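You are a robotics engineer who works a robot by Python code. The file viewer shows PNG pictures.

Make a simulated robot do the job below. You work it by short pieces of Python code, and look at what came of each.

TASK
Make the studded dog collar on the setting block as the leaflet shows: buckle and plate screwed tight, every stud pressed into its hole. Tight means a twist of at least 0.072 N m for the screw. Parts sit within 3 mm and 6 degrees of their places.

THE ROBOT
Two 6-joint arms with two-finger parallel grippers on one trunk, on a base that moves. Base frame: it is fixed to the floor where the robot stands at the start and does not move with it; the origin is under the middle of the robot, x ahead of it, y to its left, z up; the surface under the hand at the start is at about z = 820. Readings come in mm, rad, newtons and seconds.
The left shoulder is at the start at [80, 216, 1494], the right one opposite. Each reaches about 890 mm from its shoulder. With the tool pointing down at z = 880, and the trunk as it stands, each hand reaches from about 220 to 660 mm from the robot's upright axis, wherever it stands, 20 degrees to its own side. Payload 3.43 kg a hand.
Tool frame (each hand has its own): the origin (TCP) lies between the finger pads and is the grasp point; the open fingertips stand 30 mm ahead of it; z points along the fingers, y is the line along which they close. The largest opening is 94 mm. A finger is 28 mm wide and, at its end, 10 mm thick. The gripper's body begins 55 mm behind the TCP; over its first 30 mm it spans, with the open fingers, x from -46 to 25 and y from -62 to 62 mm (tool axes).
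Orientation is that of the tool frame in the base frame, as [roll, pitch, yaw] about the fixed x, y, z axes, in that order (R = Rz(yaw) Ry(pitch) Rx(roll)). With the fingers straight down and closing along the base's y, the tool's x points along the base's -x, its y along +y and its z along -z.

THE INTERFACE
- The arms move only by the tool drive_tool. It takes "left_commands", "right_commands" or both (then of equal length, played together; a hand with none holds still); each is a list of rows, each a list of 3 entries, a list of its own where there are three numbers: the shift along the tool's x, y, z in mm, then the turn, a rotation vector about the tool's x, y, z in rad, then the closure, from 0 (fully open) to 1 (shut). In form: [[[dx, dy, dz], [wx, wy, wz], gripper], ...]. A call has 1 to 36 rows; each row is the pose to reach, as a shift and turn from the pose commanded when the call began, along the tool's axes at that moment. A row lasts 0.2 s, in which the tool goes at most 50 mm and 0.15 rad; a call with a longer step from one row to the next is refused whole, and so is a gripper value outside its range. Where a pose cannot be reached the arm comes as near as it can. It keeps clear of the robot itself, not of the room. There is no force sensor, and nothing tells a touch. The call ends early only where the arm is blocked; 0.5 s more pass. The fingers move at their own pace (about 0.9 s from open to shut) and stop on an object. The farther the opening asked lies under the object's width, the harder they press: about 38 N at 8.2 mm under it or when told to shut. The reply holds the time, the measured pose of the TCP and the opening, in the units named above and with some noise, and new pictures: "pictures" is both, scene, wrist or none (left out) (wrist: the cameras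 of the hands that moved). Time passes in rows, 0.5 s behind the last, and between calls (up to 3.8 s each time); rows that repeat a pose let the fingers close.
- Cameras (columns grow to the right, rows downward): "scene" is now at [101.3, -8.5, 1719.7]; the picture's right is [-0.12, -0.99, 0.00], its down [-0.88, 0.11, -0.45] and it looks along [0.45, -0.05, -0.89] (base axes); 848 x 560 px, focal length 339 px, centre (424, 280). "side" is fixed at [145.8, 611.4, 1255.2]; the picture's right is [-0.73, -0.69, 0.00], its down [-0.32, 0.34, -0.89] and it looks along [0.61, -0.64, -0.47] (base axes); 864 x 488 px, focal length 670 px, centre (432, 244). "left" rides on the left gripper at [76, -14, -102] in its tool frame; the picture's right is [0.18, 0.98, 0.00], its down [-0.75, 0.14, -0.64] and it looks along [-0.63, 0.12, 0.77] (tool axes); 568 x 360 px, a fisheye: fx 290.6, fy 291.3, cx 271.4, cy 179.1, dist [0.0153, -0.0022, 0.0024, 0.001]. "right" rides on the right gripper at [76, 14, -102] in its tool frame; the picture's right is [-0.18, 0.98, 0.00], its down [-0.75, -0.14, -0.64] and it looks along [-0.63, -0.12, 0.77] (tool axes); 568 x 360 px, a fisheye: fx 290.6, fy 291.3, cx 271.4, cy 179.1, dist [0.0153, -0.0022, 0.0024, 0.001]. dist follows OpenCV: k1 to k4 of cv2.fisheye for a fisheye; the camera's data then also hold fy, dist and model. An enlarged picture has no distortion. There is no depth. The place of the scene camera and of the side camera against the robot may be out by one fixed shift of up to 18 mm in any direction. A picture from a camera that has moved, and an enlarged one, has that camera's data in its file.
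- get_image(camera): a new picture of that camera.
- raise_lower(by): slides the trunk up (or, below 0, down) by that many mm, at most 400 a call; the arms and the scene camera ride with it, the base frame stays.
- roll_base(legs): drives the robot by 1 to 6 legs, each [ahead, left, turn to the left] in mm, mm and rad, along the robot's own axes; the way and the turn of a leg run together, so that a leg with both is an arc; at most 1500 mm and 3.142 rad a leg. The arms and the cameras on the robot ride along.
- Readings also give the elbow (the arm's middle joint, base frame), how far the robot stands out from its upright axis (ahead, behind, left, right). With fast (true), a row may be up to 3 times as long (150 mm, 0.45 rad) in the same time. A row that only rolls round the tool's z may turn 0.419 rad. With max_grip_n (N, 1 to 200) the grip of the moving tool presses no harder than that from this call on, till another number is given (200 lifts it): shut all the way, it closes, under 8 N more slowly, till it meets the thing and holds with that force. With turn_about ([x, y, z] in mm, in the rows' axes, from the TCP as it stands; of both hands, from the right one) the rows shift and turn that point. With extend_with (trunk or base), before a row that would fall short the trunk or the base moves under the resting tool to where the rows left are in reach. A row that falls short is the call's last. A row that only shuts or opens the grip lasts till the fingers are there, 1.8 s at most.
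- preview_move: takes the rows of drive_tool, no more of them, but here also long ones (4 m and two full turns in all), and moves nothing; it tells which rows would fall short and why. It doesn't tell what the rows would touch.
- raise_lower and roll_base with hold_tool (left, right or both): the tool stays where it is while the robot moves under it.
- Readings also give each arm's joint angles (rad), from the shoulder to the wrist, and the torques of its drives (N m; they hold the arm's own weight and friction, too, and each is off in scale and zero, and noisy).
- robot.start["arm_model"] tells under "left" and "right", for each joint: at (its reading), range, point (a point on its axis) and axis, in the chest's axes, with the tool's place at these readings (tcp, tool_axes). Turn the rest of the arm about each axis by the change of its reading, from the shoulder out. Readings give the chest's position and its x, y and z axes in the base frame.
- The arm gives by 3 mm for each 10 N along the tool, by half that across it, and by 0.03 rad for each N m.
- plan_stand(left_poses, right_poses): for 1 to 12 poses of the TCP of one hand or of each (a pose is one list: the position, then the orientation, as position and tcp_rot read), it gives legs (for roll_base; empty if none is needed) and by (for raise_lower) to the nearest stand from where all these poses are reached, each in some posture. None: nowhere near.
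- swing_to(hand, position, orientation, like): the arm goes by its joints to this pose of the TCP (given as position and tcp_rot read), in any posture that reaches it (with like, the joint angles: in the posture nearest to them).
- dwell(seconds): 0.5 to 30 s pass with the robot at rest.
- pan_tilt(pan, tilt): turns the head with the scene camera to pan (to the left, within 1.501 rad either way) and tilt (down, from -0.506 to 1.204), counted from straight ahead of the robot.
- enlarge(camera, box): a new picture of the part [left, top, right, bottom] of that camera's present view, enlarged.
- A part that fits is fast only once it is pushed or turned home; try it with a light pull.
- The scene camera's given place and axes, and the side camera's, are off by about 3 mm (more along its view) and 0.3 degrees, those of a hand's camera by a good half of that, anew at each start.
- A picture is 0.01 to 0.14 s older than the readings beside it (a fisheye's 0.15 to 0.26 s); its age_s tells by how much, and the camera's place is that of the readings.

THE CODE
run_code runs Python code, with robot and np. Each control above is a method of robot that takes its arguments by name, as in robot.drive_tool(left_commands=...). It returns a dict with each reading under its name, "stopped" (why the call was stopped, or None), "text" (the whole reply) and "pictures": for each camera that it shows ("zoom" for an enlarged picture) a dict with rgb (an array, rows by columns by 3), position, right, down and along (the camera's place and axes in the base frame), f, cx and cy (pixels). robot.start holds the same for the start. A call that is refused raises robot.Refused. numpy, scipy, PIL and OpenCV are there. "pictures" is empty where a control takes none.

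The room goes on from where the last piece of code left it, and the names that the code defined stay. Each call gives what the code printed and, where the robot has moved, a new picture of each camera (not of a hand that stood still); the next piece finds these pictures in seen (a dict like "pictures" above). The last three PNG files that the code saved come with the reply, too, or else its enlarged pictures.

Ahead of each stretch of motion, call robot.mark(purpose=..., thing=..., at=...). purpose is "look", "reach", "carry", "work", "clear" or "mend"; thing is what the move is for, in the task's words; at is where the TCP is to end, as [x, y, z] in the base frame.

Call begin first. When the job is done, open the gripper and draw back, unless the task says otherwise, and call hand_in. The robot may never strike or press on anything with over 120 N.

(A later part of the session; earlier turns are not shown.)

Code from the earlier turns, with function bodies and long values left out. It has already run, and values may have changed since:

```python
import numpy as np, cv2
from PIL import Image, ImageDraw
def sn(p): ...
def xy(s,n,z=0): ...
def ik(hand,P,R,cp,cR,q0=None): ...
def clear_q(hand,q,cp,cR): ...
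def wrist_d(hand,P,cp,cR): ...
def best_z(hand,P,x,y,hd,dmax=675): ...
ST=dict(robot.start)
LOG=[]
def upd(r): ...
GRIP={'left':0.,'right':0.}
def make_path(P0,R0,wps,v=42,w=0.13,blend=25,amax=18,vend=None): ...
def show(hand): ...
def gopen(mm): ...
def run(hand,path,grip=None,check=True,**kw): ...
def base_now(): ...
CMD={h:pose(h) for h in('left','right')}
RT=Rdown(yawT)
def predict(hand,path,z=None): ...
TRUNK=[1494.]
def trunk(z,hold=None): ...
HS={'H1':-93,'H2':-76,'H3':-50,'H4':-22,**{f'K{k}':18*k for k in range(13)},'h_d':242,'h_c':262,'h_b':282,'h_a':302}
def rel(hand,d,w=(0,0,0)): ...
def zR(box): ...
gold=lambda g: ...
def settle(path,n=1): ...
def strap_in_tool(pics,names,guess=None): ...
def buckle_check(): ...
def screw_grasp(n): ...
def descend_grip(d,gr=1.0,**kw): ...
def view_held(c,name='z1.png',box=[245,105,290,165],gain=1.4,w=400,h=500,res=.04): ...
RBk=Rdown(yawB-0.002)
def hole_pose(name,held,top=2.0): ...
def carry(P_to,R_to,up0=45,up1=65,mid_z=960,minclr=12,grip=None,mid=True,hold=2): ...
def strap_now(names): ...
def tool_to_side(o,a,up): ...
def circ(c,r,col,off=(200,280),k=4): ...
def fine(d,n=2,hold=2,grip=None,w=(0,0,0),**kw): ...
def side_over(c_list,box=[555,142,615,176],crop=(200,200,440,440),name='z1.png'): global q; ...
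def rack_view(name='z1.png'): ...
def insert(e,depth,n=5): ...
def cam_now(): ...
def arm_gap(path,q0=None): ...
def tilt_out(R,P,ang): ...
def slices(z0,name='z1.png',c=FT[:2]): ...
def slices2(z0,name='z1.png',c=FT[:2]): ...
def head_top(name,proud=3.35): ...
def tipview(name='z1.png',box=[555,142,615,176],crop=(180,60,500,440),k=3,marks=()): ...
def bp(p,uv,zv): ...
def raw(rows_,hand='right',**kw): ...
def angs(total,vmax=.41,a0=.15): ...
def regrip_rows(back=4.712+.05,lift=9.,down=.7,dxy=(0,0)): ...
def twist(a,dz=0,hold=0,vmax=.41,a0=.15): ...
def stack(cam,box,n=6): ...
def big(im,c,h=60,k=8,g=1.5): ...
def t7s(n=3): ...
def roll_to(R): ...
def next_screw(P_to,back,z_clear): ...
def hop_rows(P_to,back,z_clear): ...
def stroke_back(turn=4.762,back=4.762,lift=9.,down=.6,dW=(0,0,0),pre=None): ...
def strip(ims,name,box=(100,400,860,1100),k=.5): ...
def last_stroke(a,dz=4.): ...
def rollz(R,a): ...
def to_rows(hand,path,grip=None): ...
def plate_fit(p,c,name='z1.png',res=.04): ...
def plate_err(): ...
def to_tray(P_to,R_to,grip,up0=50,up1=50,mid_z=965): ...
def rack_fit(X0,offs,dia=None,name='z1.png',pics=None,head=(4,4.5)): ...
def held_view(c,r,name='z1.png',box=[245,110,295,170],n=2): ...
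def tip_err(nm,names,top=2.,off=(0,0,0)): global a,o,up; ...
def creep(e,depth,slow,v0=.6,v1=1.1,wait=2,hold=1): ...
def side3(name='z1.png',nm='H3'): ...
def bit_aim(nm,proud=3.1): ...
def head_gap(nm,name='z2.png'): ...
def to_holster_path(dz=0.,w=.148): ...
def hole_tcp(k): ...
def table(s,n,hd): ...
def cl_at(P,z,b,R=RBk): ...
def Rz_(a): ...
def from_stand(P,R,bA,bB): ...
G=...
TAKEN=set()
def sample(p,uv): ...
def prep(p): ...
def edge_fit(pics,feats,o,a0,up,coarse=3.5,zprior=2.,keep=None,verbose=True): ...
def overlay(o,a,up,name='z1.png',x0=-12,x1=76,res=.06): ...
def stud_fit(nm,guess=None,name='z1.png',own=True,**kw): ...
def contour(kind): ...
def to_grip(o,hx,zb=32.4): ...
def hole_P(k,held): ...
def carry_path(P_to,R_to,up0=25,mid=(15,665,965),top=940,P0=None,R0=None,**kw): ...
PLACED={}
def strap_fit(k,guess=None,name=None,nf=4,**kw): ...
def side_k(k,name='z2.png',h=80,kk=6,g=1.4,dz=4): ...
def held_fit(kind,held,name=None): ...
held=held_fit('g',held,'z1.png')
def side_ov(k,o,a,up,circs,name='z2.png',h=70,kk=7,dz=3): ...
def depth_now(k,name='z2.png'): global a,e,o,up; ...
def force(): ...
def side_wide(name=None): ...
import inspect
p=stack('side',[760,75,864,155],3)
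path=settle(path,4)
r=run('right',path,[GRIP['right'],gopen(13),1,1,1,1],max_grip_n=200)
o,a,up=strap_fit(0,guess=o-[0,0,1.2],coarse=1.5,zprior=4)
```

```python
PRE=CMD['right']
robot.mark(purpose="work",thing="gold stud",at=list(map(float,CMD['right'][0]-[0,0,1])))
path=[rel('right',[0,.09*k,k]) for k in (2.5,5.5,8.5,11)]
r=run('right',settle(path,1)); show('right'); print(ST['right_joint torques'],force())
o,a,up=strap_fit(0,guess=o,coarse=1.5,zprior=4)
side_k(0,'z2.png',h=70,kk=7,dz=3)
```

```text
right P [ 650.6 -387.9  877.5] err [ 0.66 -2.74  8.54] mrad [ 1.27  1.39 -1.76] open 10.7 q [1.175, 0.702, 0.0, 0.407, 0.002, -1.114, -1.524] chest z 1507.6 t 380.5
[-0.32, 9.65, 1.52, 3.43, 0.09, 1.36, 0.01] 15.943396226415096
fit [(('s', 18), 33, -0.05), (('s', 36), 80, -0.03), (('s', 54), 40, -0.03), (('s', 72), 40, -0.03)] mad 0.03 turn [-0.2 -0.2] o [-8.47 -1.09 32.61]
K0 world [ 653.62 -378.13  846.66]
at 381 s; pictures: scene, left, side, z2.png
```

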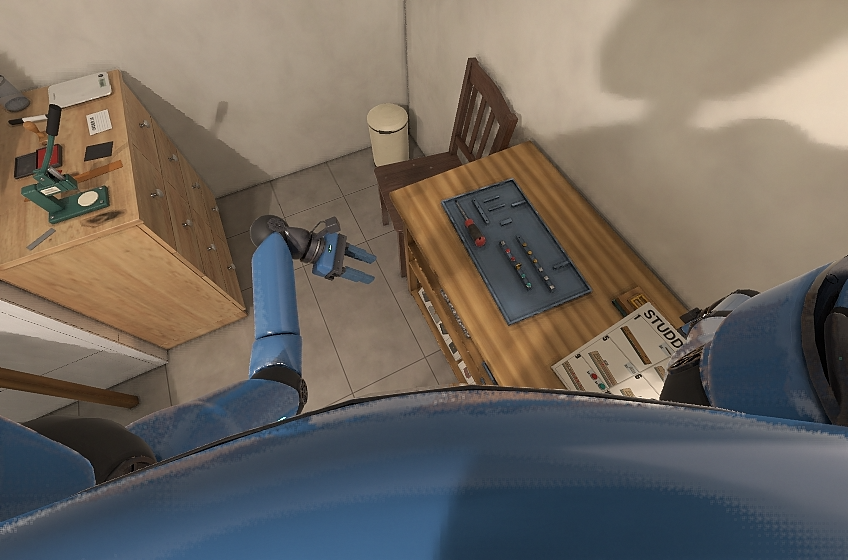

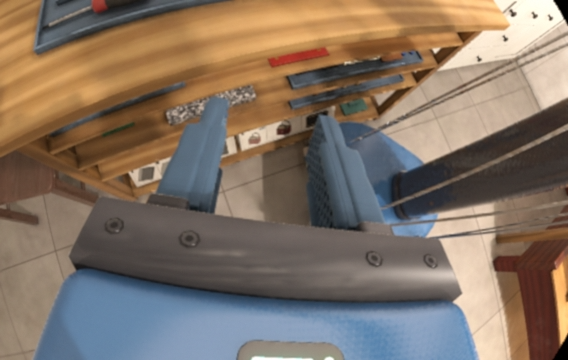

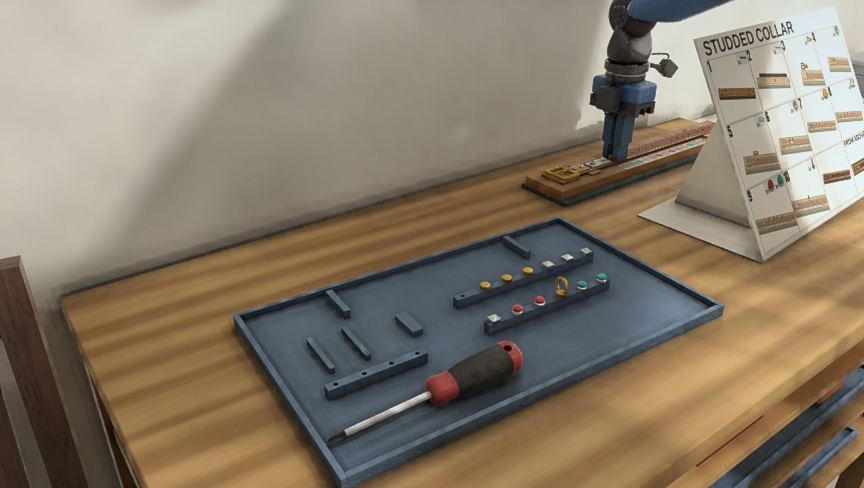

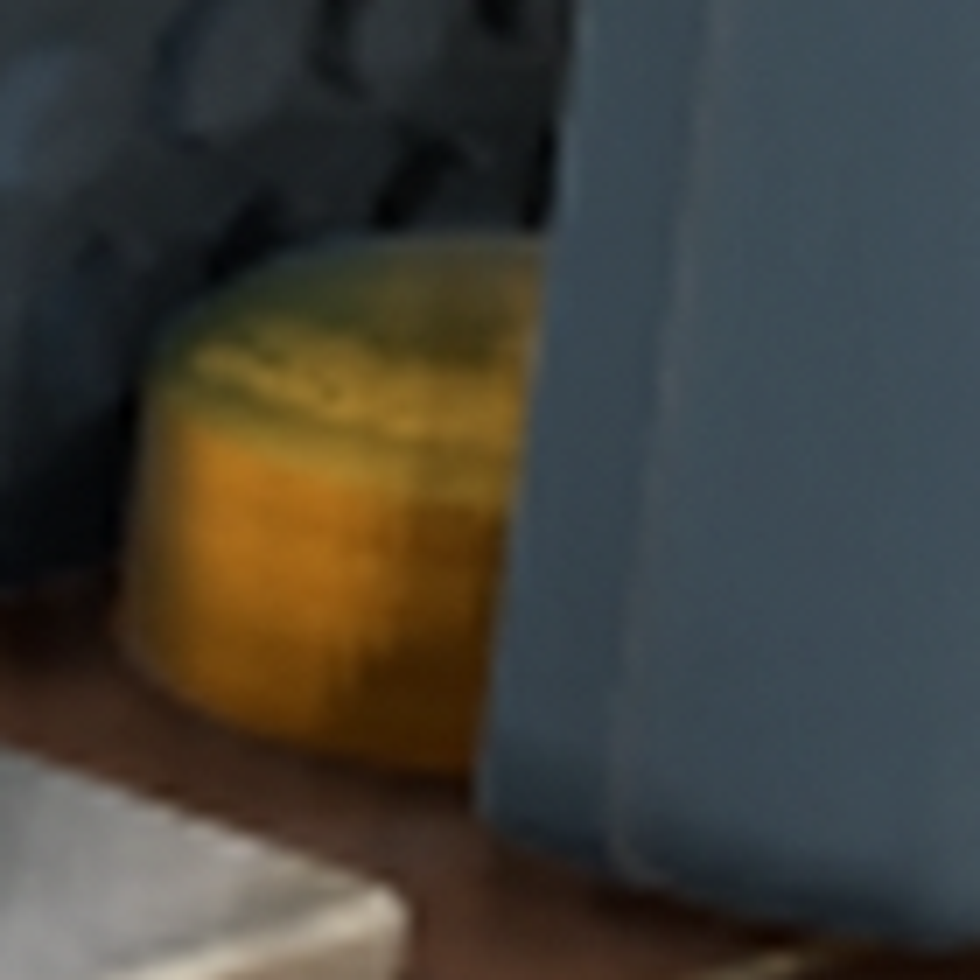

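```python
CM=CMD['right']
robot.mark(purpose="work",thing="gold stud",at=list(map(float,PRE[0]+[0,0,1.8])))
path=[(PRE[0]+PRE[1]@[0,.09*max(k,0),k],PRE[1]) for k in (7,3,0,-1.2,-1.8)]
r=run('right',settle(path,1)); show('right'); print(ST['right_joint torques'],force())
o,a,up=strap_fit(0,guess=o,coarse=1.5,zprior=4)
side_k(0,'z2.png',h=70,kk=7,dz=3)
side_wide('z1.png')
```

```text
right P [ 651.2 -386.5  880.1] err [ 0.29 -1.17 -1.66] mrad [-0.81  6.84 -1.77] open 10.7 q [1.173, 0.641, 0.0, 0.543, -0.002, -1.19, -1.518] chest z 1508.0 t 381.8
[-0.65, 18.46, 1.56, 8.04, 0.33, 0.18, 0.04] -0.6792452830188668
fit [(('s', 18), 33, -0.05), (('s', 36), 80, -0.03), (('s', 54), 40, -0.03), (('s', 72), 39, -0.03)] mad 0.028 turn [-0.7 -0.3] o [-8.4 -1.1 31.9]
K0 world [ 654.21 -379.6   849.18]
at 382 s; pictures: scene, left, side, z2.png, z1.png
```

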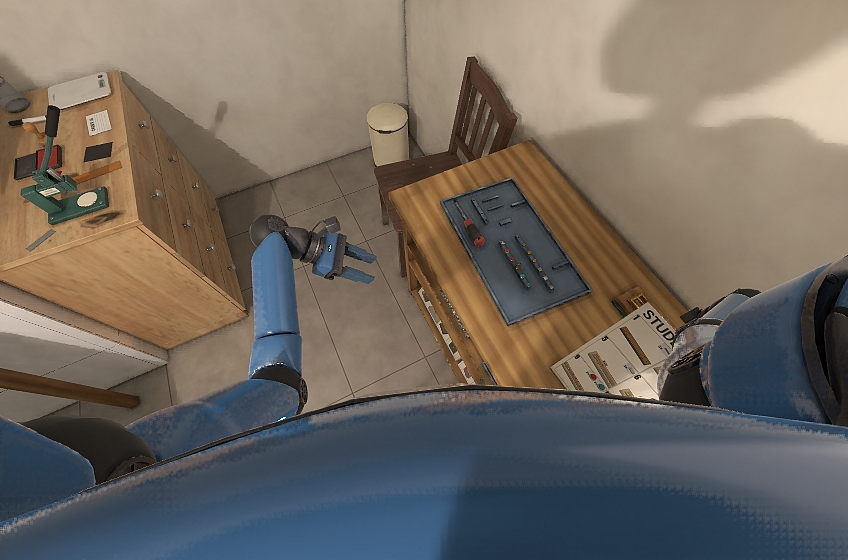

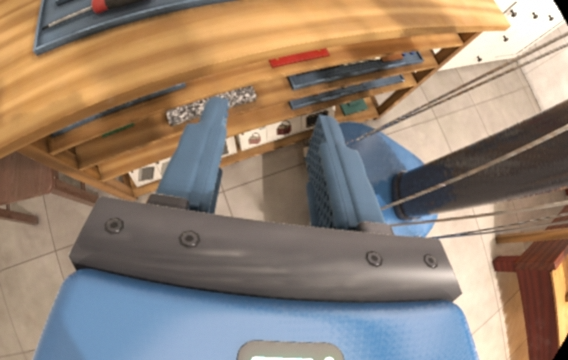

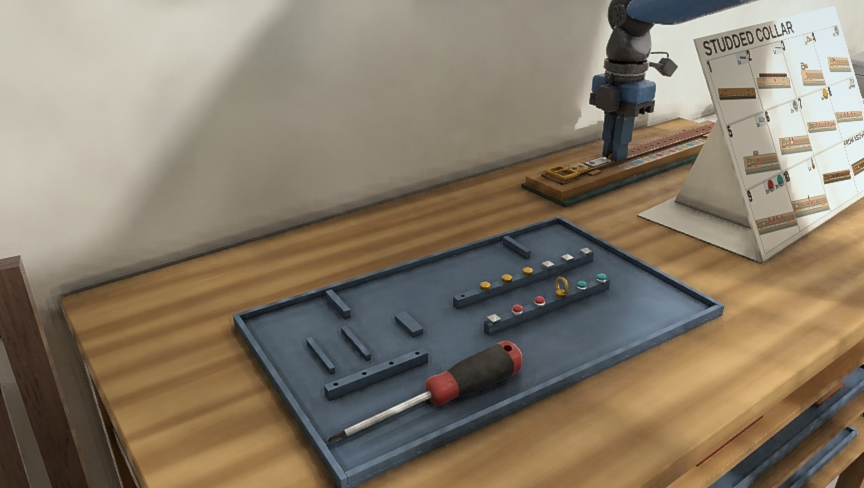

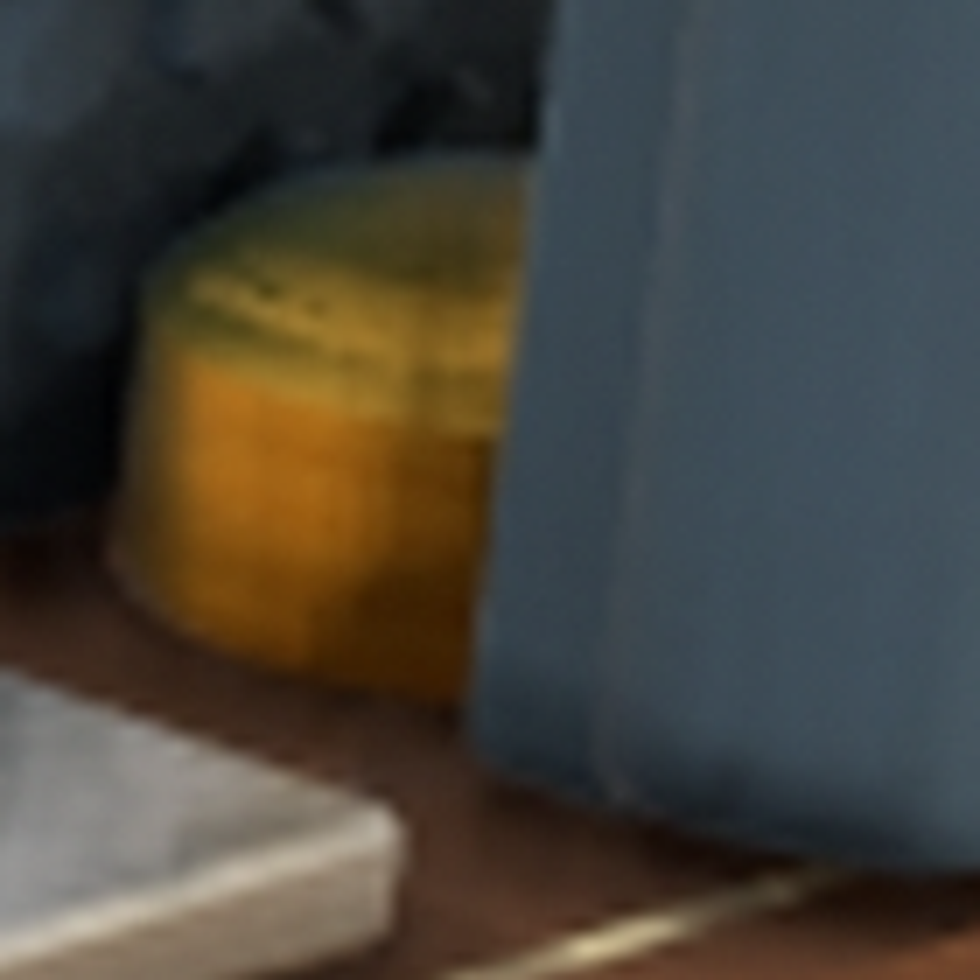

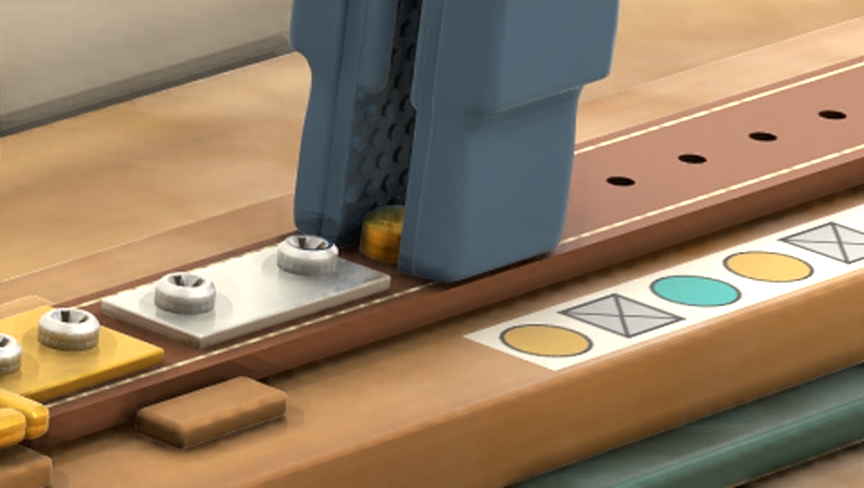

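```python
PLACED['K0']='g'
print(type(LOG), len(LOG)); print(LOG[-3:] if isinstance(LOG,list) else '')
b=base_now(); print(b,TRUNK)
for nm in G: print(nm,best_z('right',G[nm],*b,678), sn(G[nm]))
print(sn(CMD['right'][0]))
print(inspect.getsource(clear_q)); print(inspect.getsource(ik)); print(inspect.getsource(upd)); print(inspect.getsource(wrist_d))
```

```text
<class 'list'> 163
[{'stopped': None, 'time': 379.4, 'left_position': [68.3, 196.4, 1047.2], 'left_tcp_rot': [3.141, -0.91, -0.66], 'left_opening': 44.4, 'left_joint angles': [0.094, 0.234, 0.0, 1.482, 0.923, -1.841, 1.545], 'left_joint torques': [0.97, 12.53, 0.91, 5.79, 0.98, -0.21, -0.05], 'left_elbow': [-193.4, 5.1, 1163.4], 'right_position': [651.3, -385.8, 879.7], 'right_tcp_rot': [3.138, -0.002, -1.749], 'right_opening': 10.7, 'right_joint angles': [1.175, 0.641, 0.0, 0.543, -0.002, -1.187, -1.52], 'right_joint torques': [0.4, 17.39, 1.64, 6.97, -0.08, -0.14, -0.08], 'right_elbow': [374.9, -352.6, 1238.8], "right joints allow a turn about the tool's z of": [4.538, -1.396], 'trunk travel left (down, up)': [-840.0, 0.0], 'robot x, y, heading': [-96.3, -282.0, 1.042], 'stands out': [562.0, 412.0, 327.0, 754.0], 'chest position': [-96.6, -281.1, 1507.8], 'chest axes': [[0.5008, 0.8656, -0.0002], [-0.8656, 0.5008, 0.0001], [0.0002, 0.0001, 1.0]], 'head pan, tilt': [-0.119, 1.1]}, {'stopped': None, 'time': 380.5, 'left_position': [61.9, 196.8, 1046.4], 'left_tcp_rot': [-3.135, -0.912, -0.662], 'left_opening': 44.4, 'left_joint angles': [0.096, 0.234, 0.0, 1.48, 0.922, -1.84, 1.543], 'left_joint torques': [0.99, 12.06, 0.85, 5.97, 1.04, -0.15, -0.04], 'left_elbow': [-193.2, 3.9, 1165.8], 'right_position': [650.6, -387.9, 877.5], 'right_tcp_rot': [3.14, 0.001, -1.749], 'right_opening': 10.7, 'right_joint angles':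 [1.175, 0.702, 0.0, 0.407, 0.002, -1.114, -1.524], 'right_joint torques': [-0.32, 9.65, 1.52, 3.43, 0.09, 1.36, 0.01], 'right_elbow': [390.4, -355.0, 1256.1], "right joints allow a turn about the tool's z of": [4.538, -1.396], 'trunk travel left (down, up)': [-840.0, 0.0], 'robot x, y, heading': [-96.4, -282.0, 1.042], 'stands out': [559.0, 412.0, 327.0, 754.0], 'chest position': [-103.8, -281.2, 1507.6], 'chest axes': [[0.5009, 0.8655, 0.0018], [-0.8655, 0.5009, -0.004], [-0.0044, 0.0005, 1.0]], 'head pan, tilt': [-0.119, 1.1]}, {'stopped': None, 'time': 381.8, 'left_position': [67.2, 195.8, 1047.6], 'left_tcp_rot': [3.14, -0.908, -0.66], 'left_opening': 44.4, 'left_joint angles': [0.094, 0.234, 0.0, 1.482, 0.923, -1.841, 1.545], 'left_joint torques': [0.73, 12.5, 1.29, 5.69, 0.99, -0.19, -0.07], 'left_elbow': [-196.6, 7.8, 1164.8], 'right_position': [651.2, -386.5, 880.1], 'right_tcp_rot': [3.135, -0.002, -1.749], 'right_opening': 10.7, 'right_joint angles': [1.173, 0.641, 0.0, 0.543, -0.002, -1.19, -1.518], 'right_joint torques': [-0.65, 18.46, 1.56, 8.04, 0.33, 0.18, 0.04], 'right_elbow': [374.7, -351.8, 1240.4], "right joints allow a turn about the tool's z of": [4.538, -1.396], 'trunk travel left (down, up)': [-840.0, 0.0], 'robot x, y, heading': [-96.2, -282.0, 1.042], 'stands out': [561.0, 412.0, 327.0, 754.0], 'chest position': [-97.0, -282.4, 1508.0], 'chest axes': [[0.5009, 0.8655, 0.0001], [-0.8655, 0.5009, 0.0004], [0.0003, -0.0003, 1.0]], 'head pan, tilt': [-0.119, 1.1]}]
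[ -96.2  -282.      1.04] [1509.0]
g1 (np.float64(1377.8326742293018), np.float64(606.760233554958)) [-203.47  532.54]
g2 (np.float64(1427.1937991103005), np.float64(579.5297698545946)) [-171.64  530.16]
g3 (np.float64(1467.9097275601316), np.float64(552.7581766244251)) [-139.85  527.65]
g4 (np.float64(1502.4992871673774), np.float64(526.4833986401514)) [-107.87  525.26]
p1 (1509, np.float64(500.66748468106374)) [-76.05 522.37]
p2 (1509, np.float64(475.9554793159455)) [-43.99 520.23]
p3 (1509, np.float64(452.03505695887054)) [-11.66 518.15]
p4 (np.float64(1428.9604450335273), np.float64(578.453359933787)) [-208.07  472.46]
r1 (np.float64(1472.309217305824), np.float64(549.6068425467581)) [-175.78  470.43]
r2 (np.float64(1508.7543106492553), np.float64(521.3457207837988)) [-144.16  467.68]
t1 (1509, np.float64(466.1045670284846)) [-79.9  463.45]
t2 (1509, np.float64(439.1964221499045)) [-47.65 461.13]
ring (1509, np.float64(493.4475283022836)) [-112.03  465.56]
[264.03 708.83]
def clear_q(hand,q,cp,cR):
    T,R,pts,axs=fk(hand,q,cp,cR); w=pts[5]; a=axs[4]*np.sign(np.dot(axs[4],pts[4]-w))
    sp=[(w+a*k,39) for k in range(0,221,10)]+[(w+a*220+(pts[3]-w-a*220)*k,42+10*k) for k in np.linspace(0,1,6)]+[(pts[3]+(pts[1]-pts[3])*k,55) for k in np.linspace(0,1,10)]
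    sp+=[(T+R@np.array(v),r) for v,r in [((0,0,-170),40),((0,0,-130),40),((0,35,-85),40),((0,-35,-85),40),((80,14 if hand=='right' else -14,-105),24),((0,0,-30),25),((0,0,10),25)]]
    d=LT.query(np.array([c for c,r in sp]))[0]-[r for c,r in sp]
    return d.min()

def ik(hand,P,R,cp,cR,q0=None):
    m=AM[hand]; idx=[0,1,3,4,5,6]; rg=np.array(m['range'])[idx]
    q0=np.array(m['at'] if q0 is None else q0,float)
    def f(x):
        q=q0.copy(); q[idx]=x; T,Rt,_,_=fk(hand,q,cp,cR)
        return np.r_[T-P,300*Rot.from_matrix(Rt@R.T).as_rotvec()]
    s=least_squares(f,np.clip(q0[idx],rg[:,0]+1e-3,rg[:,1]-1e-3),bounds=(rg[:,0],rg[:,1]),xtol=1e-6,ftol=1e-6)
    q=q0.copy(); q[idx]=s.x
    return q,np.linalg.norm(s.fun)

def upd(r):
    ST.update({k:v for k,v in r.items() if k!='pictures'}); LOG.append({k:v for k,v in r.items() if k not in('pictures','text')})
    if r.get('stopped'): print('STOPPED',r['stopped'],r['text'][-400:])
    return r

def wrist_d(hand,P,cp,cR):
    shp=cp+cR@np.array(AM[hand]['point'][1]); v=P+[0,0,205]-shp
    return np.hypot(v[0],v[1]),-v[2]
at 382 s; pictures: none, as the robot has not moved
```

```python
def back_path(P_to,R_to,P0,R0,top=935,mid=(25,675,975),**kw):
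    s0=sn(P0); wps=[(np.array([P0[0],P0[1],top]),None),(xy(min(170,s0[0]),s0[1]-4,mid[2]-8),None),(xy(*mid),None)]
    wps+=[(np.array([P_to[0],P_to[1],max(P_to[2],min(P_to[2]+45,940))]),R_to)]
    if P_to[2]<935: wps+=[(P_to,None)]
    return make_path(P0,R0,wps,**{**dict(blend=25,amax=14,vend=9),**kw})
def hover_of(nm,hx,up=9): return G[nm]+RT@[-2.3-hx,0,0]+[0,0,up]
zt=1426
Ph=hover_of('g2',-2.3)+[0,0,TRUNK[0]-zt]
P1,R1=rel('right',[0,0,1.3])
path=back_path(Ph,RT,P1,R1); pr,qq=predict('right',path); print(len(path),pr)
```

```text
17 [(22, np.float64(0.0), np.float64(0.64)), (26, np.float64(0.0), np.float64(0.8)), (36, np.float64(0.0), np.float64(0.95)), (43, np.float64(0.0), np.float64(0.99)), (50, np.float64(0.0), np.float64(1.0)), (53, np.float64(0.0), np.float64(1.0)), (57, np.float64(0.0), np.float64(0.97)), (69, np.float64(0.0), np.float64(0.92)), (83, np.float64(0.0), np.float64(0.88)), (97, np.float64(0.0), np.float64(0.89)), (115, np.float64(0.0), np.float64(0.88)), (134, np.float64(0.0), np.float64(0.85)), (155, np.float64(0.0), np.float64(0.79)), (175, np.float64(0.0), np.float64(0.73)), (190, np.float64(0.0), np.float64(0.66)), (201, np.float64(0.0), np.float64(0.61)), (206, np.float64(0.0), np.float64(0.58))]
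at 382 s; pictures: none, as the robot has not moved
```

```python
robot.mark(purpose="clear",thing="gold stud",at=list(map(float,P1+[0,0,50])))
run('right',[(P1,R1),(P1,R1)],[1,gopen(20)]); show('right')
robot.mark(purpose="reach",thing="gold stud",at=list(map(float,hover_of('g2',-2.3))))
run('right',path,gopen(21)); trunk(zt); show('right')
o,a,up=stud_fit('g2',name='z1.png')
side_k(0,'z2.png',h=110,kk=4); side_wide('z3.png');
```

```text
right P [ 651.4 -387.5  880. ] err [ 0.49 -2.17 -0.46] mrad [-2.15  5.05 -0.77] open 20.6 q [1.173, 0.644, 0.0, 0.532, -0.002, -1.182, -1.52] chest z 1509.3 t 382.7
trunk 1426.0 t 388.3
right P [553.4  73.3 877.3] err [ 1.22 -1.79 -2.  ] mrad [-2.12 -4.2   0.23] open 20.6 q [0.298, 0.763, 0.0, 0.583, -0.003, -1.342, -0.569] chest z 1426.2 t 388.3
fit [(('g', 0), 33, -0.0), (('g', 32), 79, -0.02), (('g', 64), 38, -0.0)] mad 0.022 turn [ 3.9 -0. ] o [-4.77  2.84 39.32]
world [552.35  77.54 838.79]
at 388 s; pictures: scene, right, left, side, z1.png, z2.png, z3.png
```

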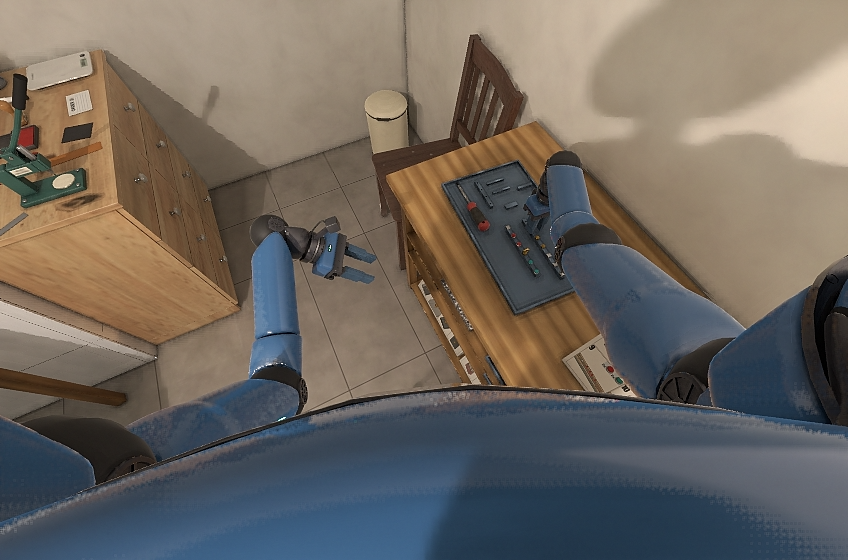

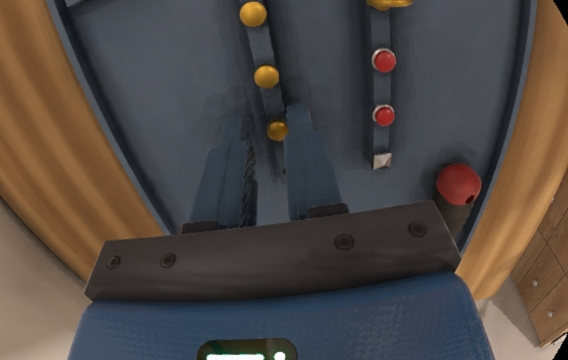

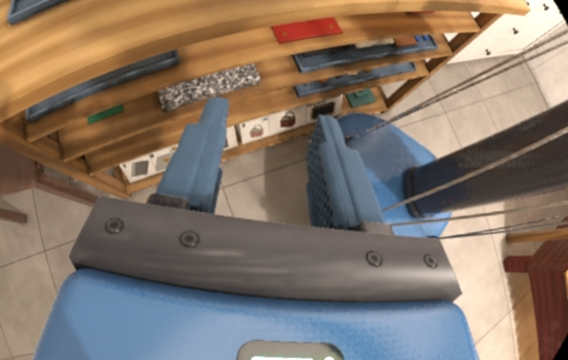

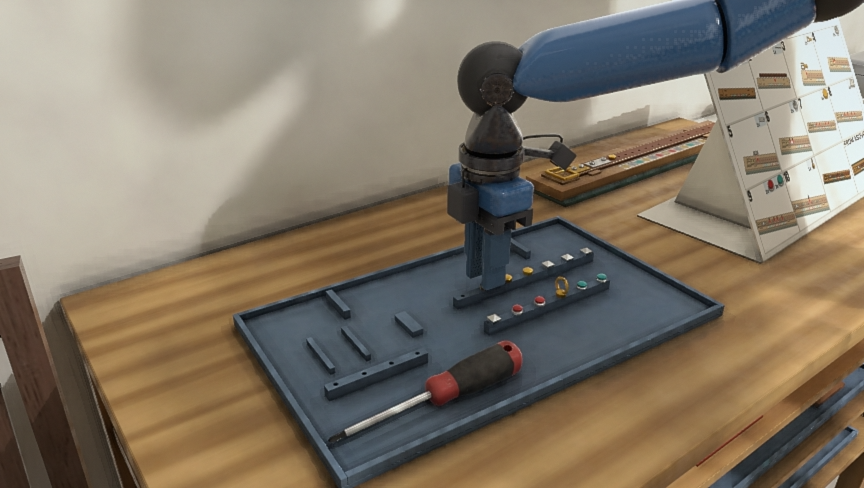

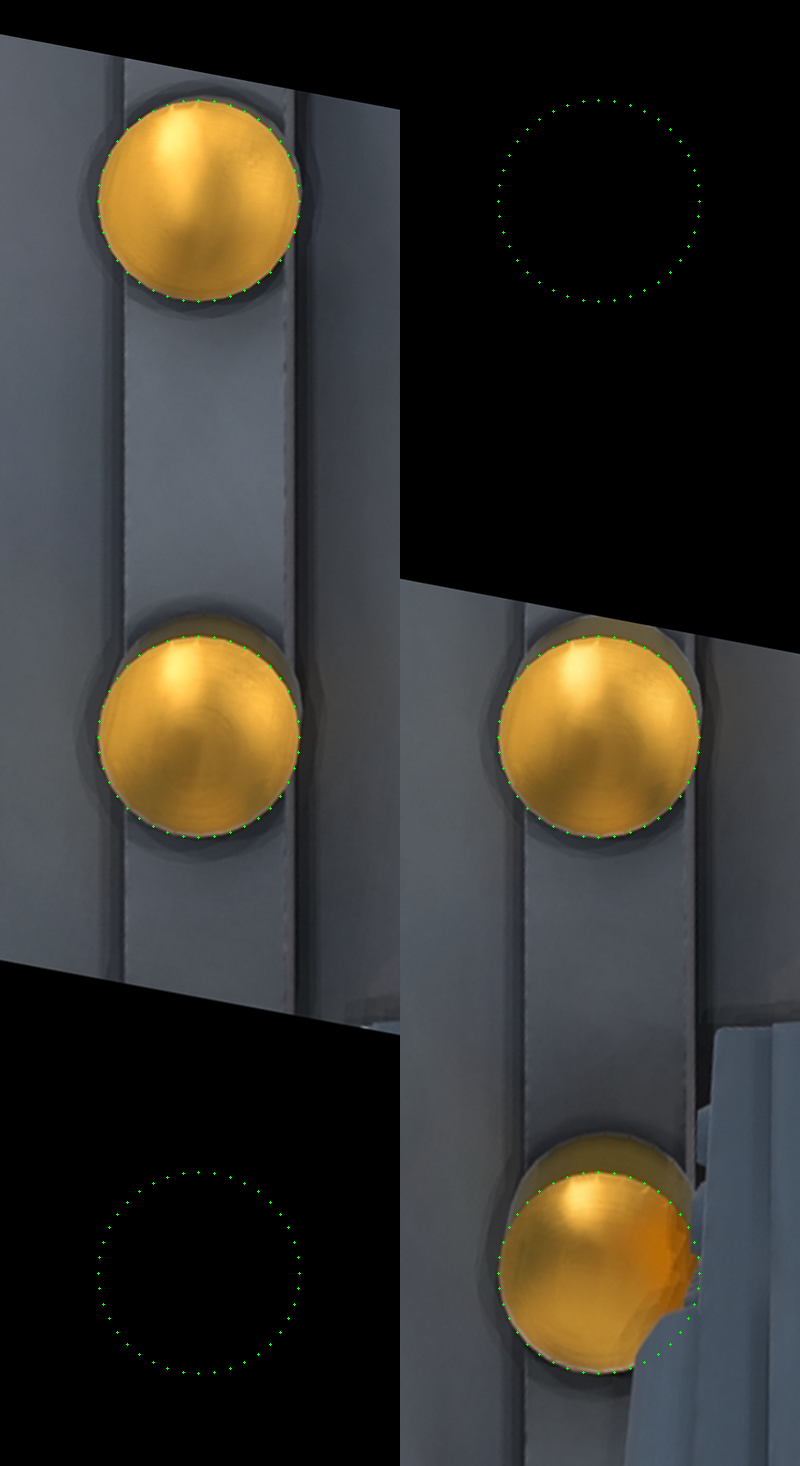

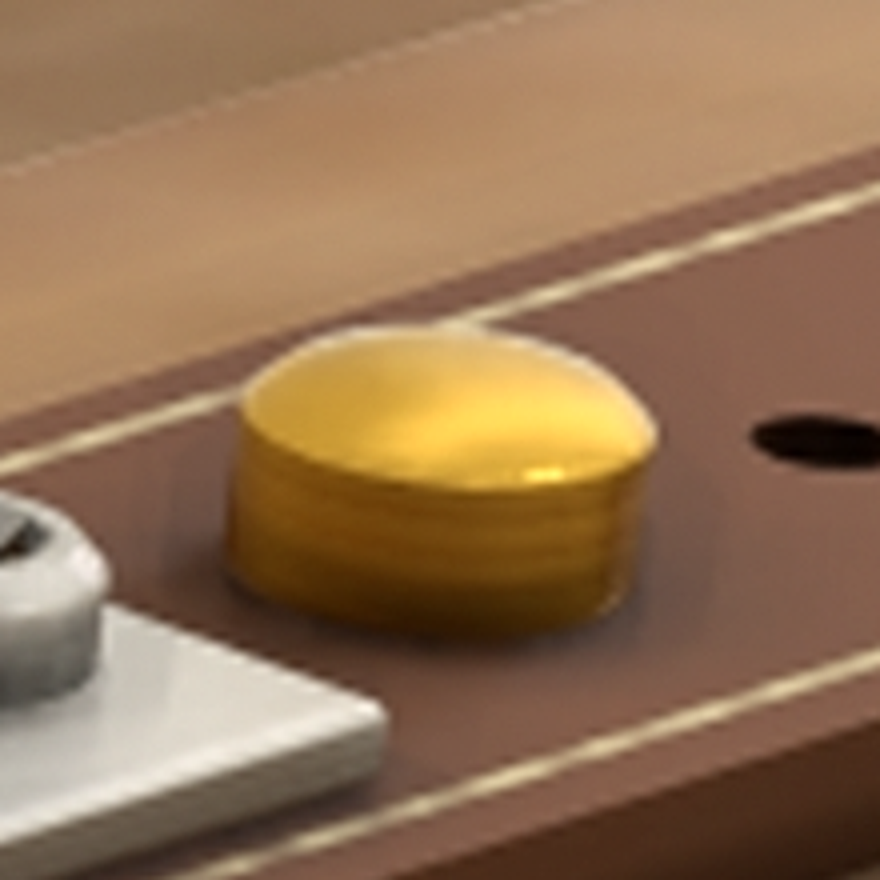

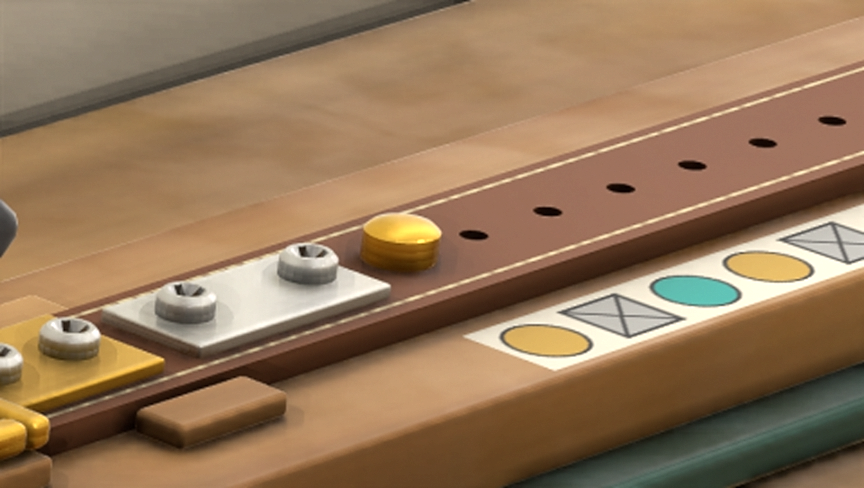

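```python
g_=to_grip(o,-2.3,zb=33.7)
o,a,up=stud_fit('g2',guess=g_,name=None,coarse=2)
```

```text
move [-2.47  3.88  5.62]
right P [550.8  75.1 870.8] err [ 1.76 -3.36 -2.88] mrad [-2.12 -4.2   0.23] open 20.6 q [0.29, 0.775, 0.0, 0.538, -0.003, -1.311, -0.56] chest z 1426.2 t 389.1
[0.34, 19.6, 1.66, 7.46, -0.04, -0.1, -0.04]
fit [(('g', 0), 39, 0.0), (('g', 32), 76, -0.02), (('g', 64), 39, -0.02)] mad 0.024 turn [ 3.6 -0.1] o [-3.93 -1.47 33.57]
world [552.62  77.98 838.09]
at 389 s; pictures: scene, right, side, 1090_zoom.png, 1091_zoom.png
```

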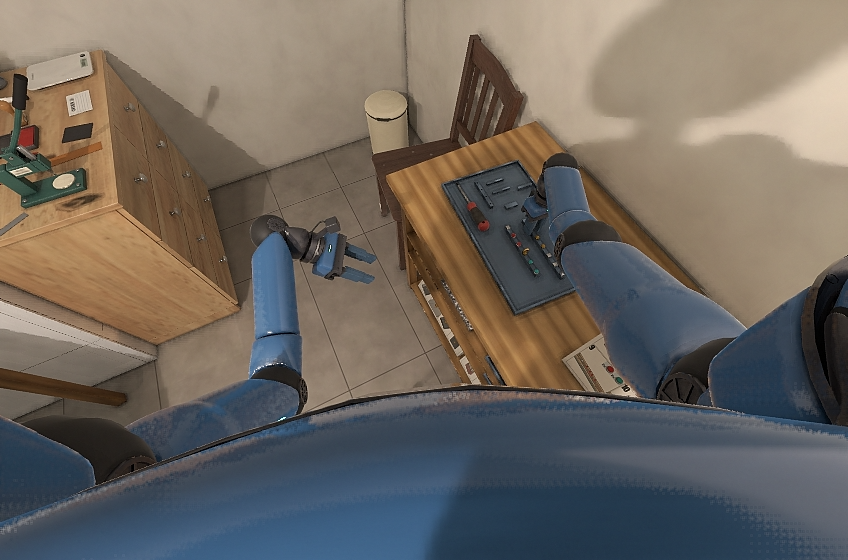

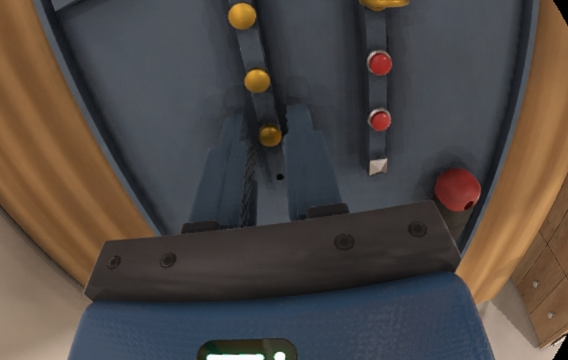

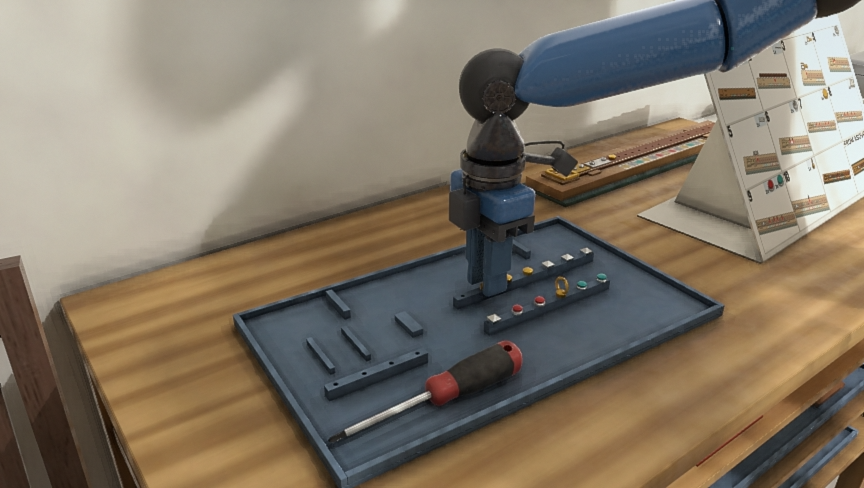

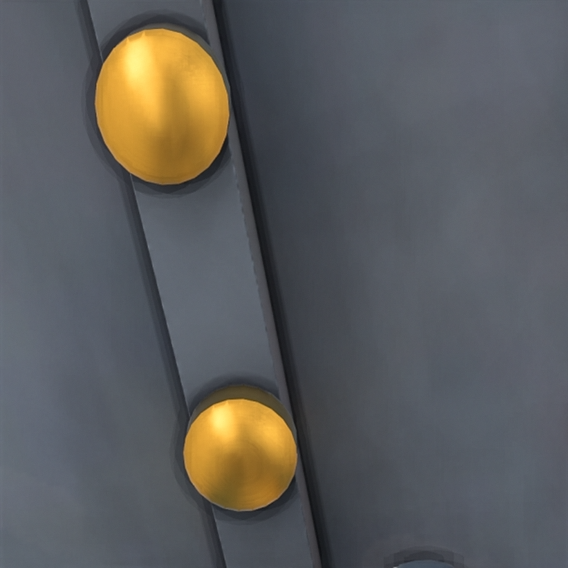

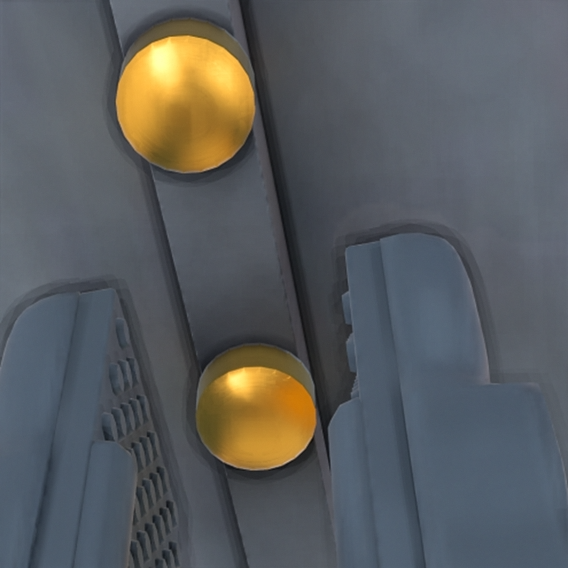

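```python
def grip_stud(nm,o):
    run('right',[CMD['right']],1.); show('right')
    o2,a2,up2=stud_fit(nm,guess=o,name=None,coarse=1.5,own=False)
    h=held_fit(nm[0] if nm!='ring' else 'g',[o2[0],-1.04,o2[2]],name='z1.png'); TAKEN.add(nm); return h
held=grip_stud('g2',o)
```

```text
right P [551.2  75.6 870.5] err [ 2.16 -2.86 -3.18] mrad [-2.12 -4.2   0.23] open 10.6 q [0.29, 0.78, 0.0, 0.529, -0.003, -1.306, -0.56] chest z 1426.2 t 389.9
fit [(('g', 32), 78, -0.01), (('g', 64), 39, -0.02)] mad 0.022 turn [3.2 0. ] o [-3.26 -1.   33.27]
world [552.41  77.95 838.2 ]
held [-3.31 -1.21 33.27] n 16 mad 0.022260401974861194
at 390 s; pictures: scene, right, side, z1.png
```

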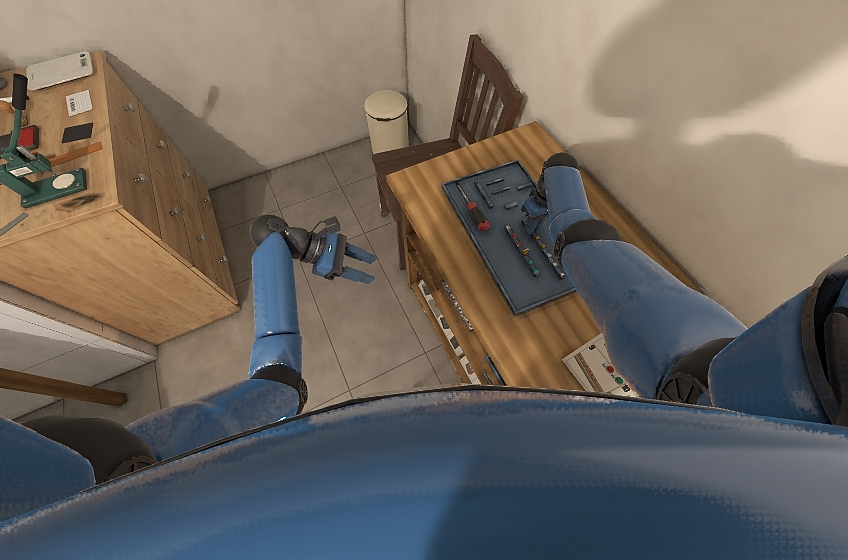

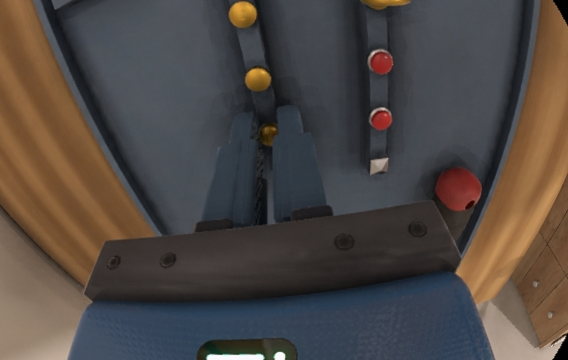

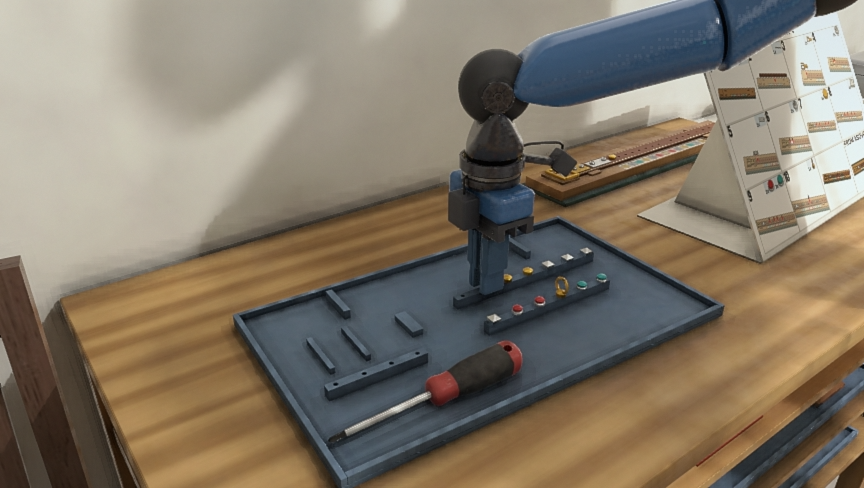

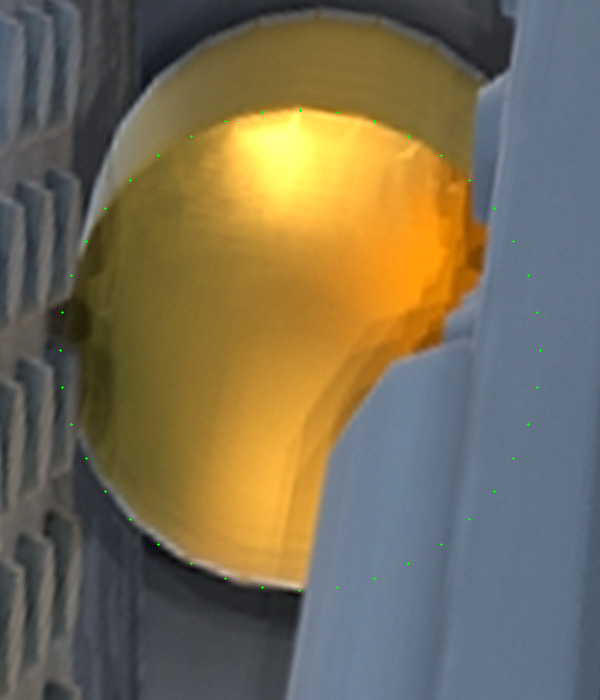

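```python
def carry_stud(k,held,thing,zt,hover=10.,dry=False):
    Pt=hole_P(k,held)+[0,0,hover]
    dz=zt-TRUNK[0]
    if dz>=20:   # the trunk lifts it out of the rack
        path=carry_path(Pt,RBk,up0=0 if dz>45 else 45-dz,mid=(25,675,975),P0=CMD['right'][0]+[0,0,dz],R0=CMD['right'][1]); zc=zt
    else:
        path=carry_path(Pt-[0,0,min(dz,0)],RBk,up0=45,mid=(25,675,975)); zc=TRUNK[0]
    pr,qq=predict('right',path,zc); print(len(path),'rows, clearance',[c[0] for c in pr],'ik',max(c[1] for c in pr),'elbow',min(c[2] for c in pr))
    if dry: return path
    assert min(c[0] for c in pr)>=9 and max(c[1] for c in pr)<.5
    robot.mark(purpose="carry",thing=thing,at=list(map(float,hole_P(k,held))))
    if dz>=20: trunk(zt)
    run('right',settle(path,1 if dz<-2 else 3))
    if dz<-2: trunk(zt)
    show('right')
carry_stud(3,held,'gold stud',1509)
o,a,up=strap_fit(3,name='z2.png'); held=held_fit('g',held,'z1.png'); print('hole-head',o-held)
side_k(3,'z3.png',h=110,kk=4,dz=8);
```

```text
18 rows, clearance [202, 184, 161, 137, 117, 99, 85, 70, 58, 53, 50, 45, 40, 37, 31, 25, 22, 21] ik 0.0 elbow 0.58
trunk 1509.0 t 391.4
right P [ 641.9 -437.1  888.5] err [ 0.25 -1.27 -2.47] mrad [-2.5   3.08 -1.77] open 10.6 q [1.271, 0.597, 0.0, 0.654, -0.002, -1.255, -1.616] chest z 1509.5 t 395.9
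fit [(('s', 18), 75, -0.05), (('s', 36), 67, -0.03), (('s', 54), 40, -0.03), (('s', 72), 18, -0.02)] mad 0.029 turn [ 0.3 -0.1] o [-5.26 -2.32 42.67]
K0 world [ 652.77 -377.54  847.67]
held [-3.33 -1.1  33.27] n 16 mad 0.011813274986491935
hole-head [-1.93 -1.22  9.4 ]
at 396 s; pictures: scene, right, left, side, z2.png, z1.png, z3.png
```

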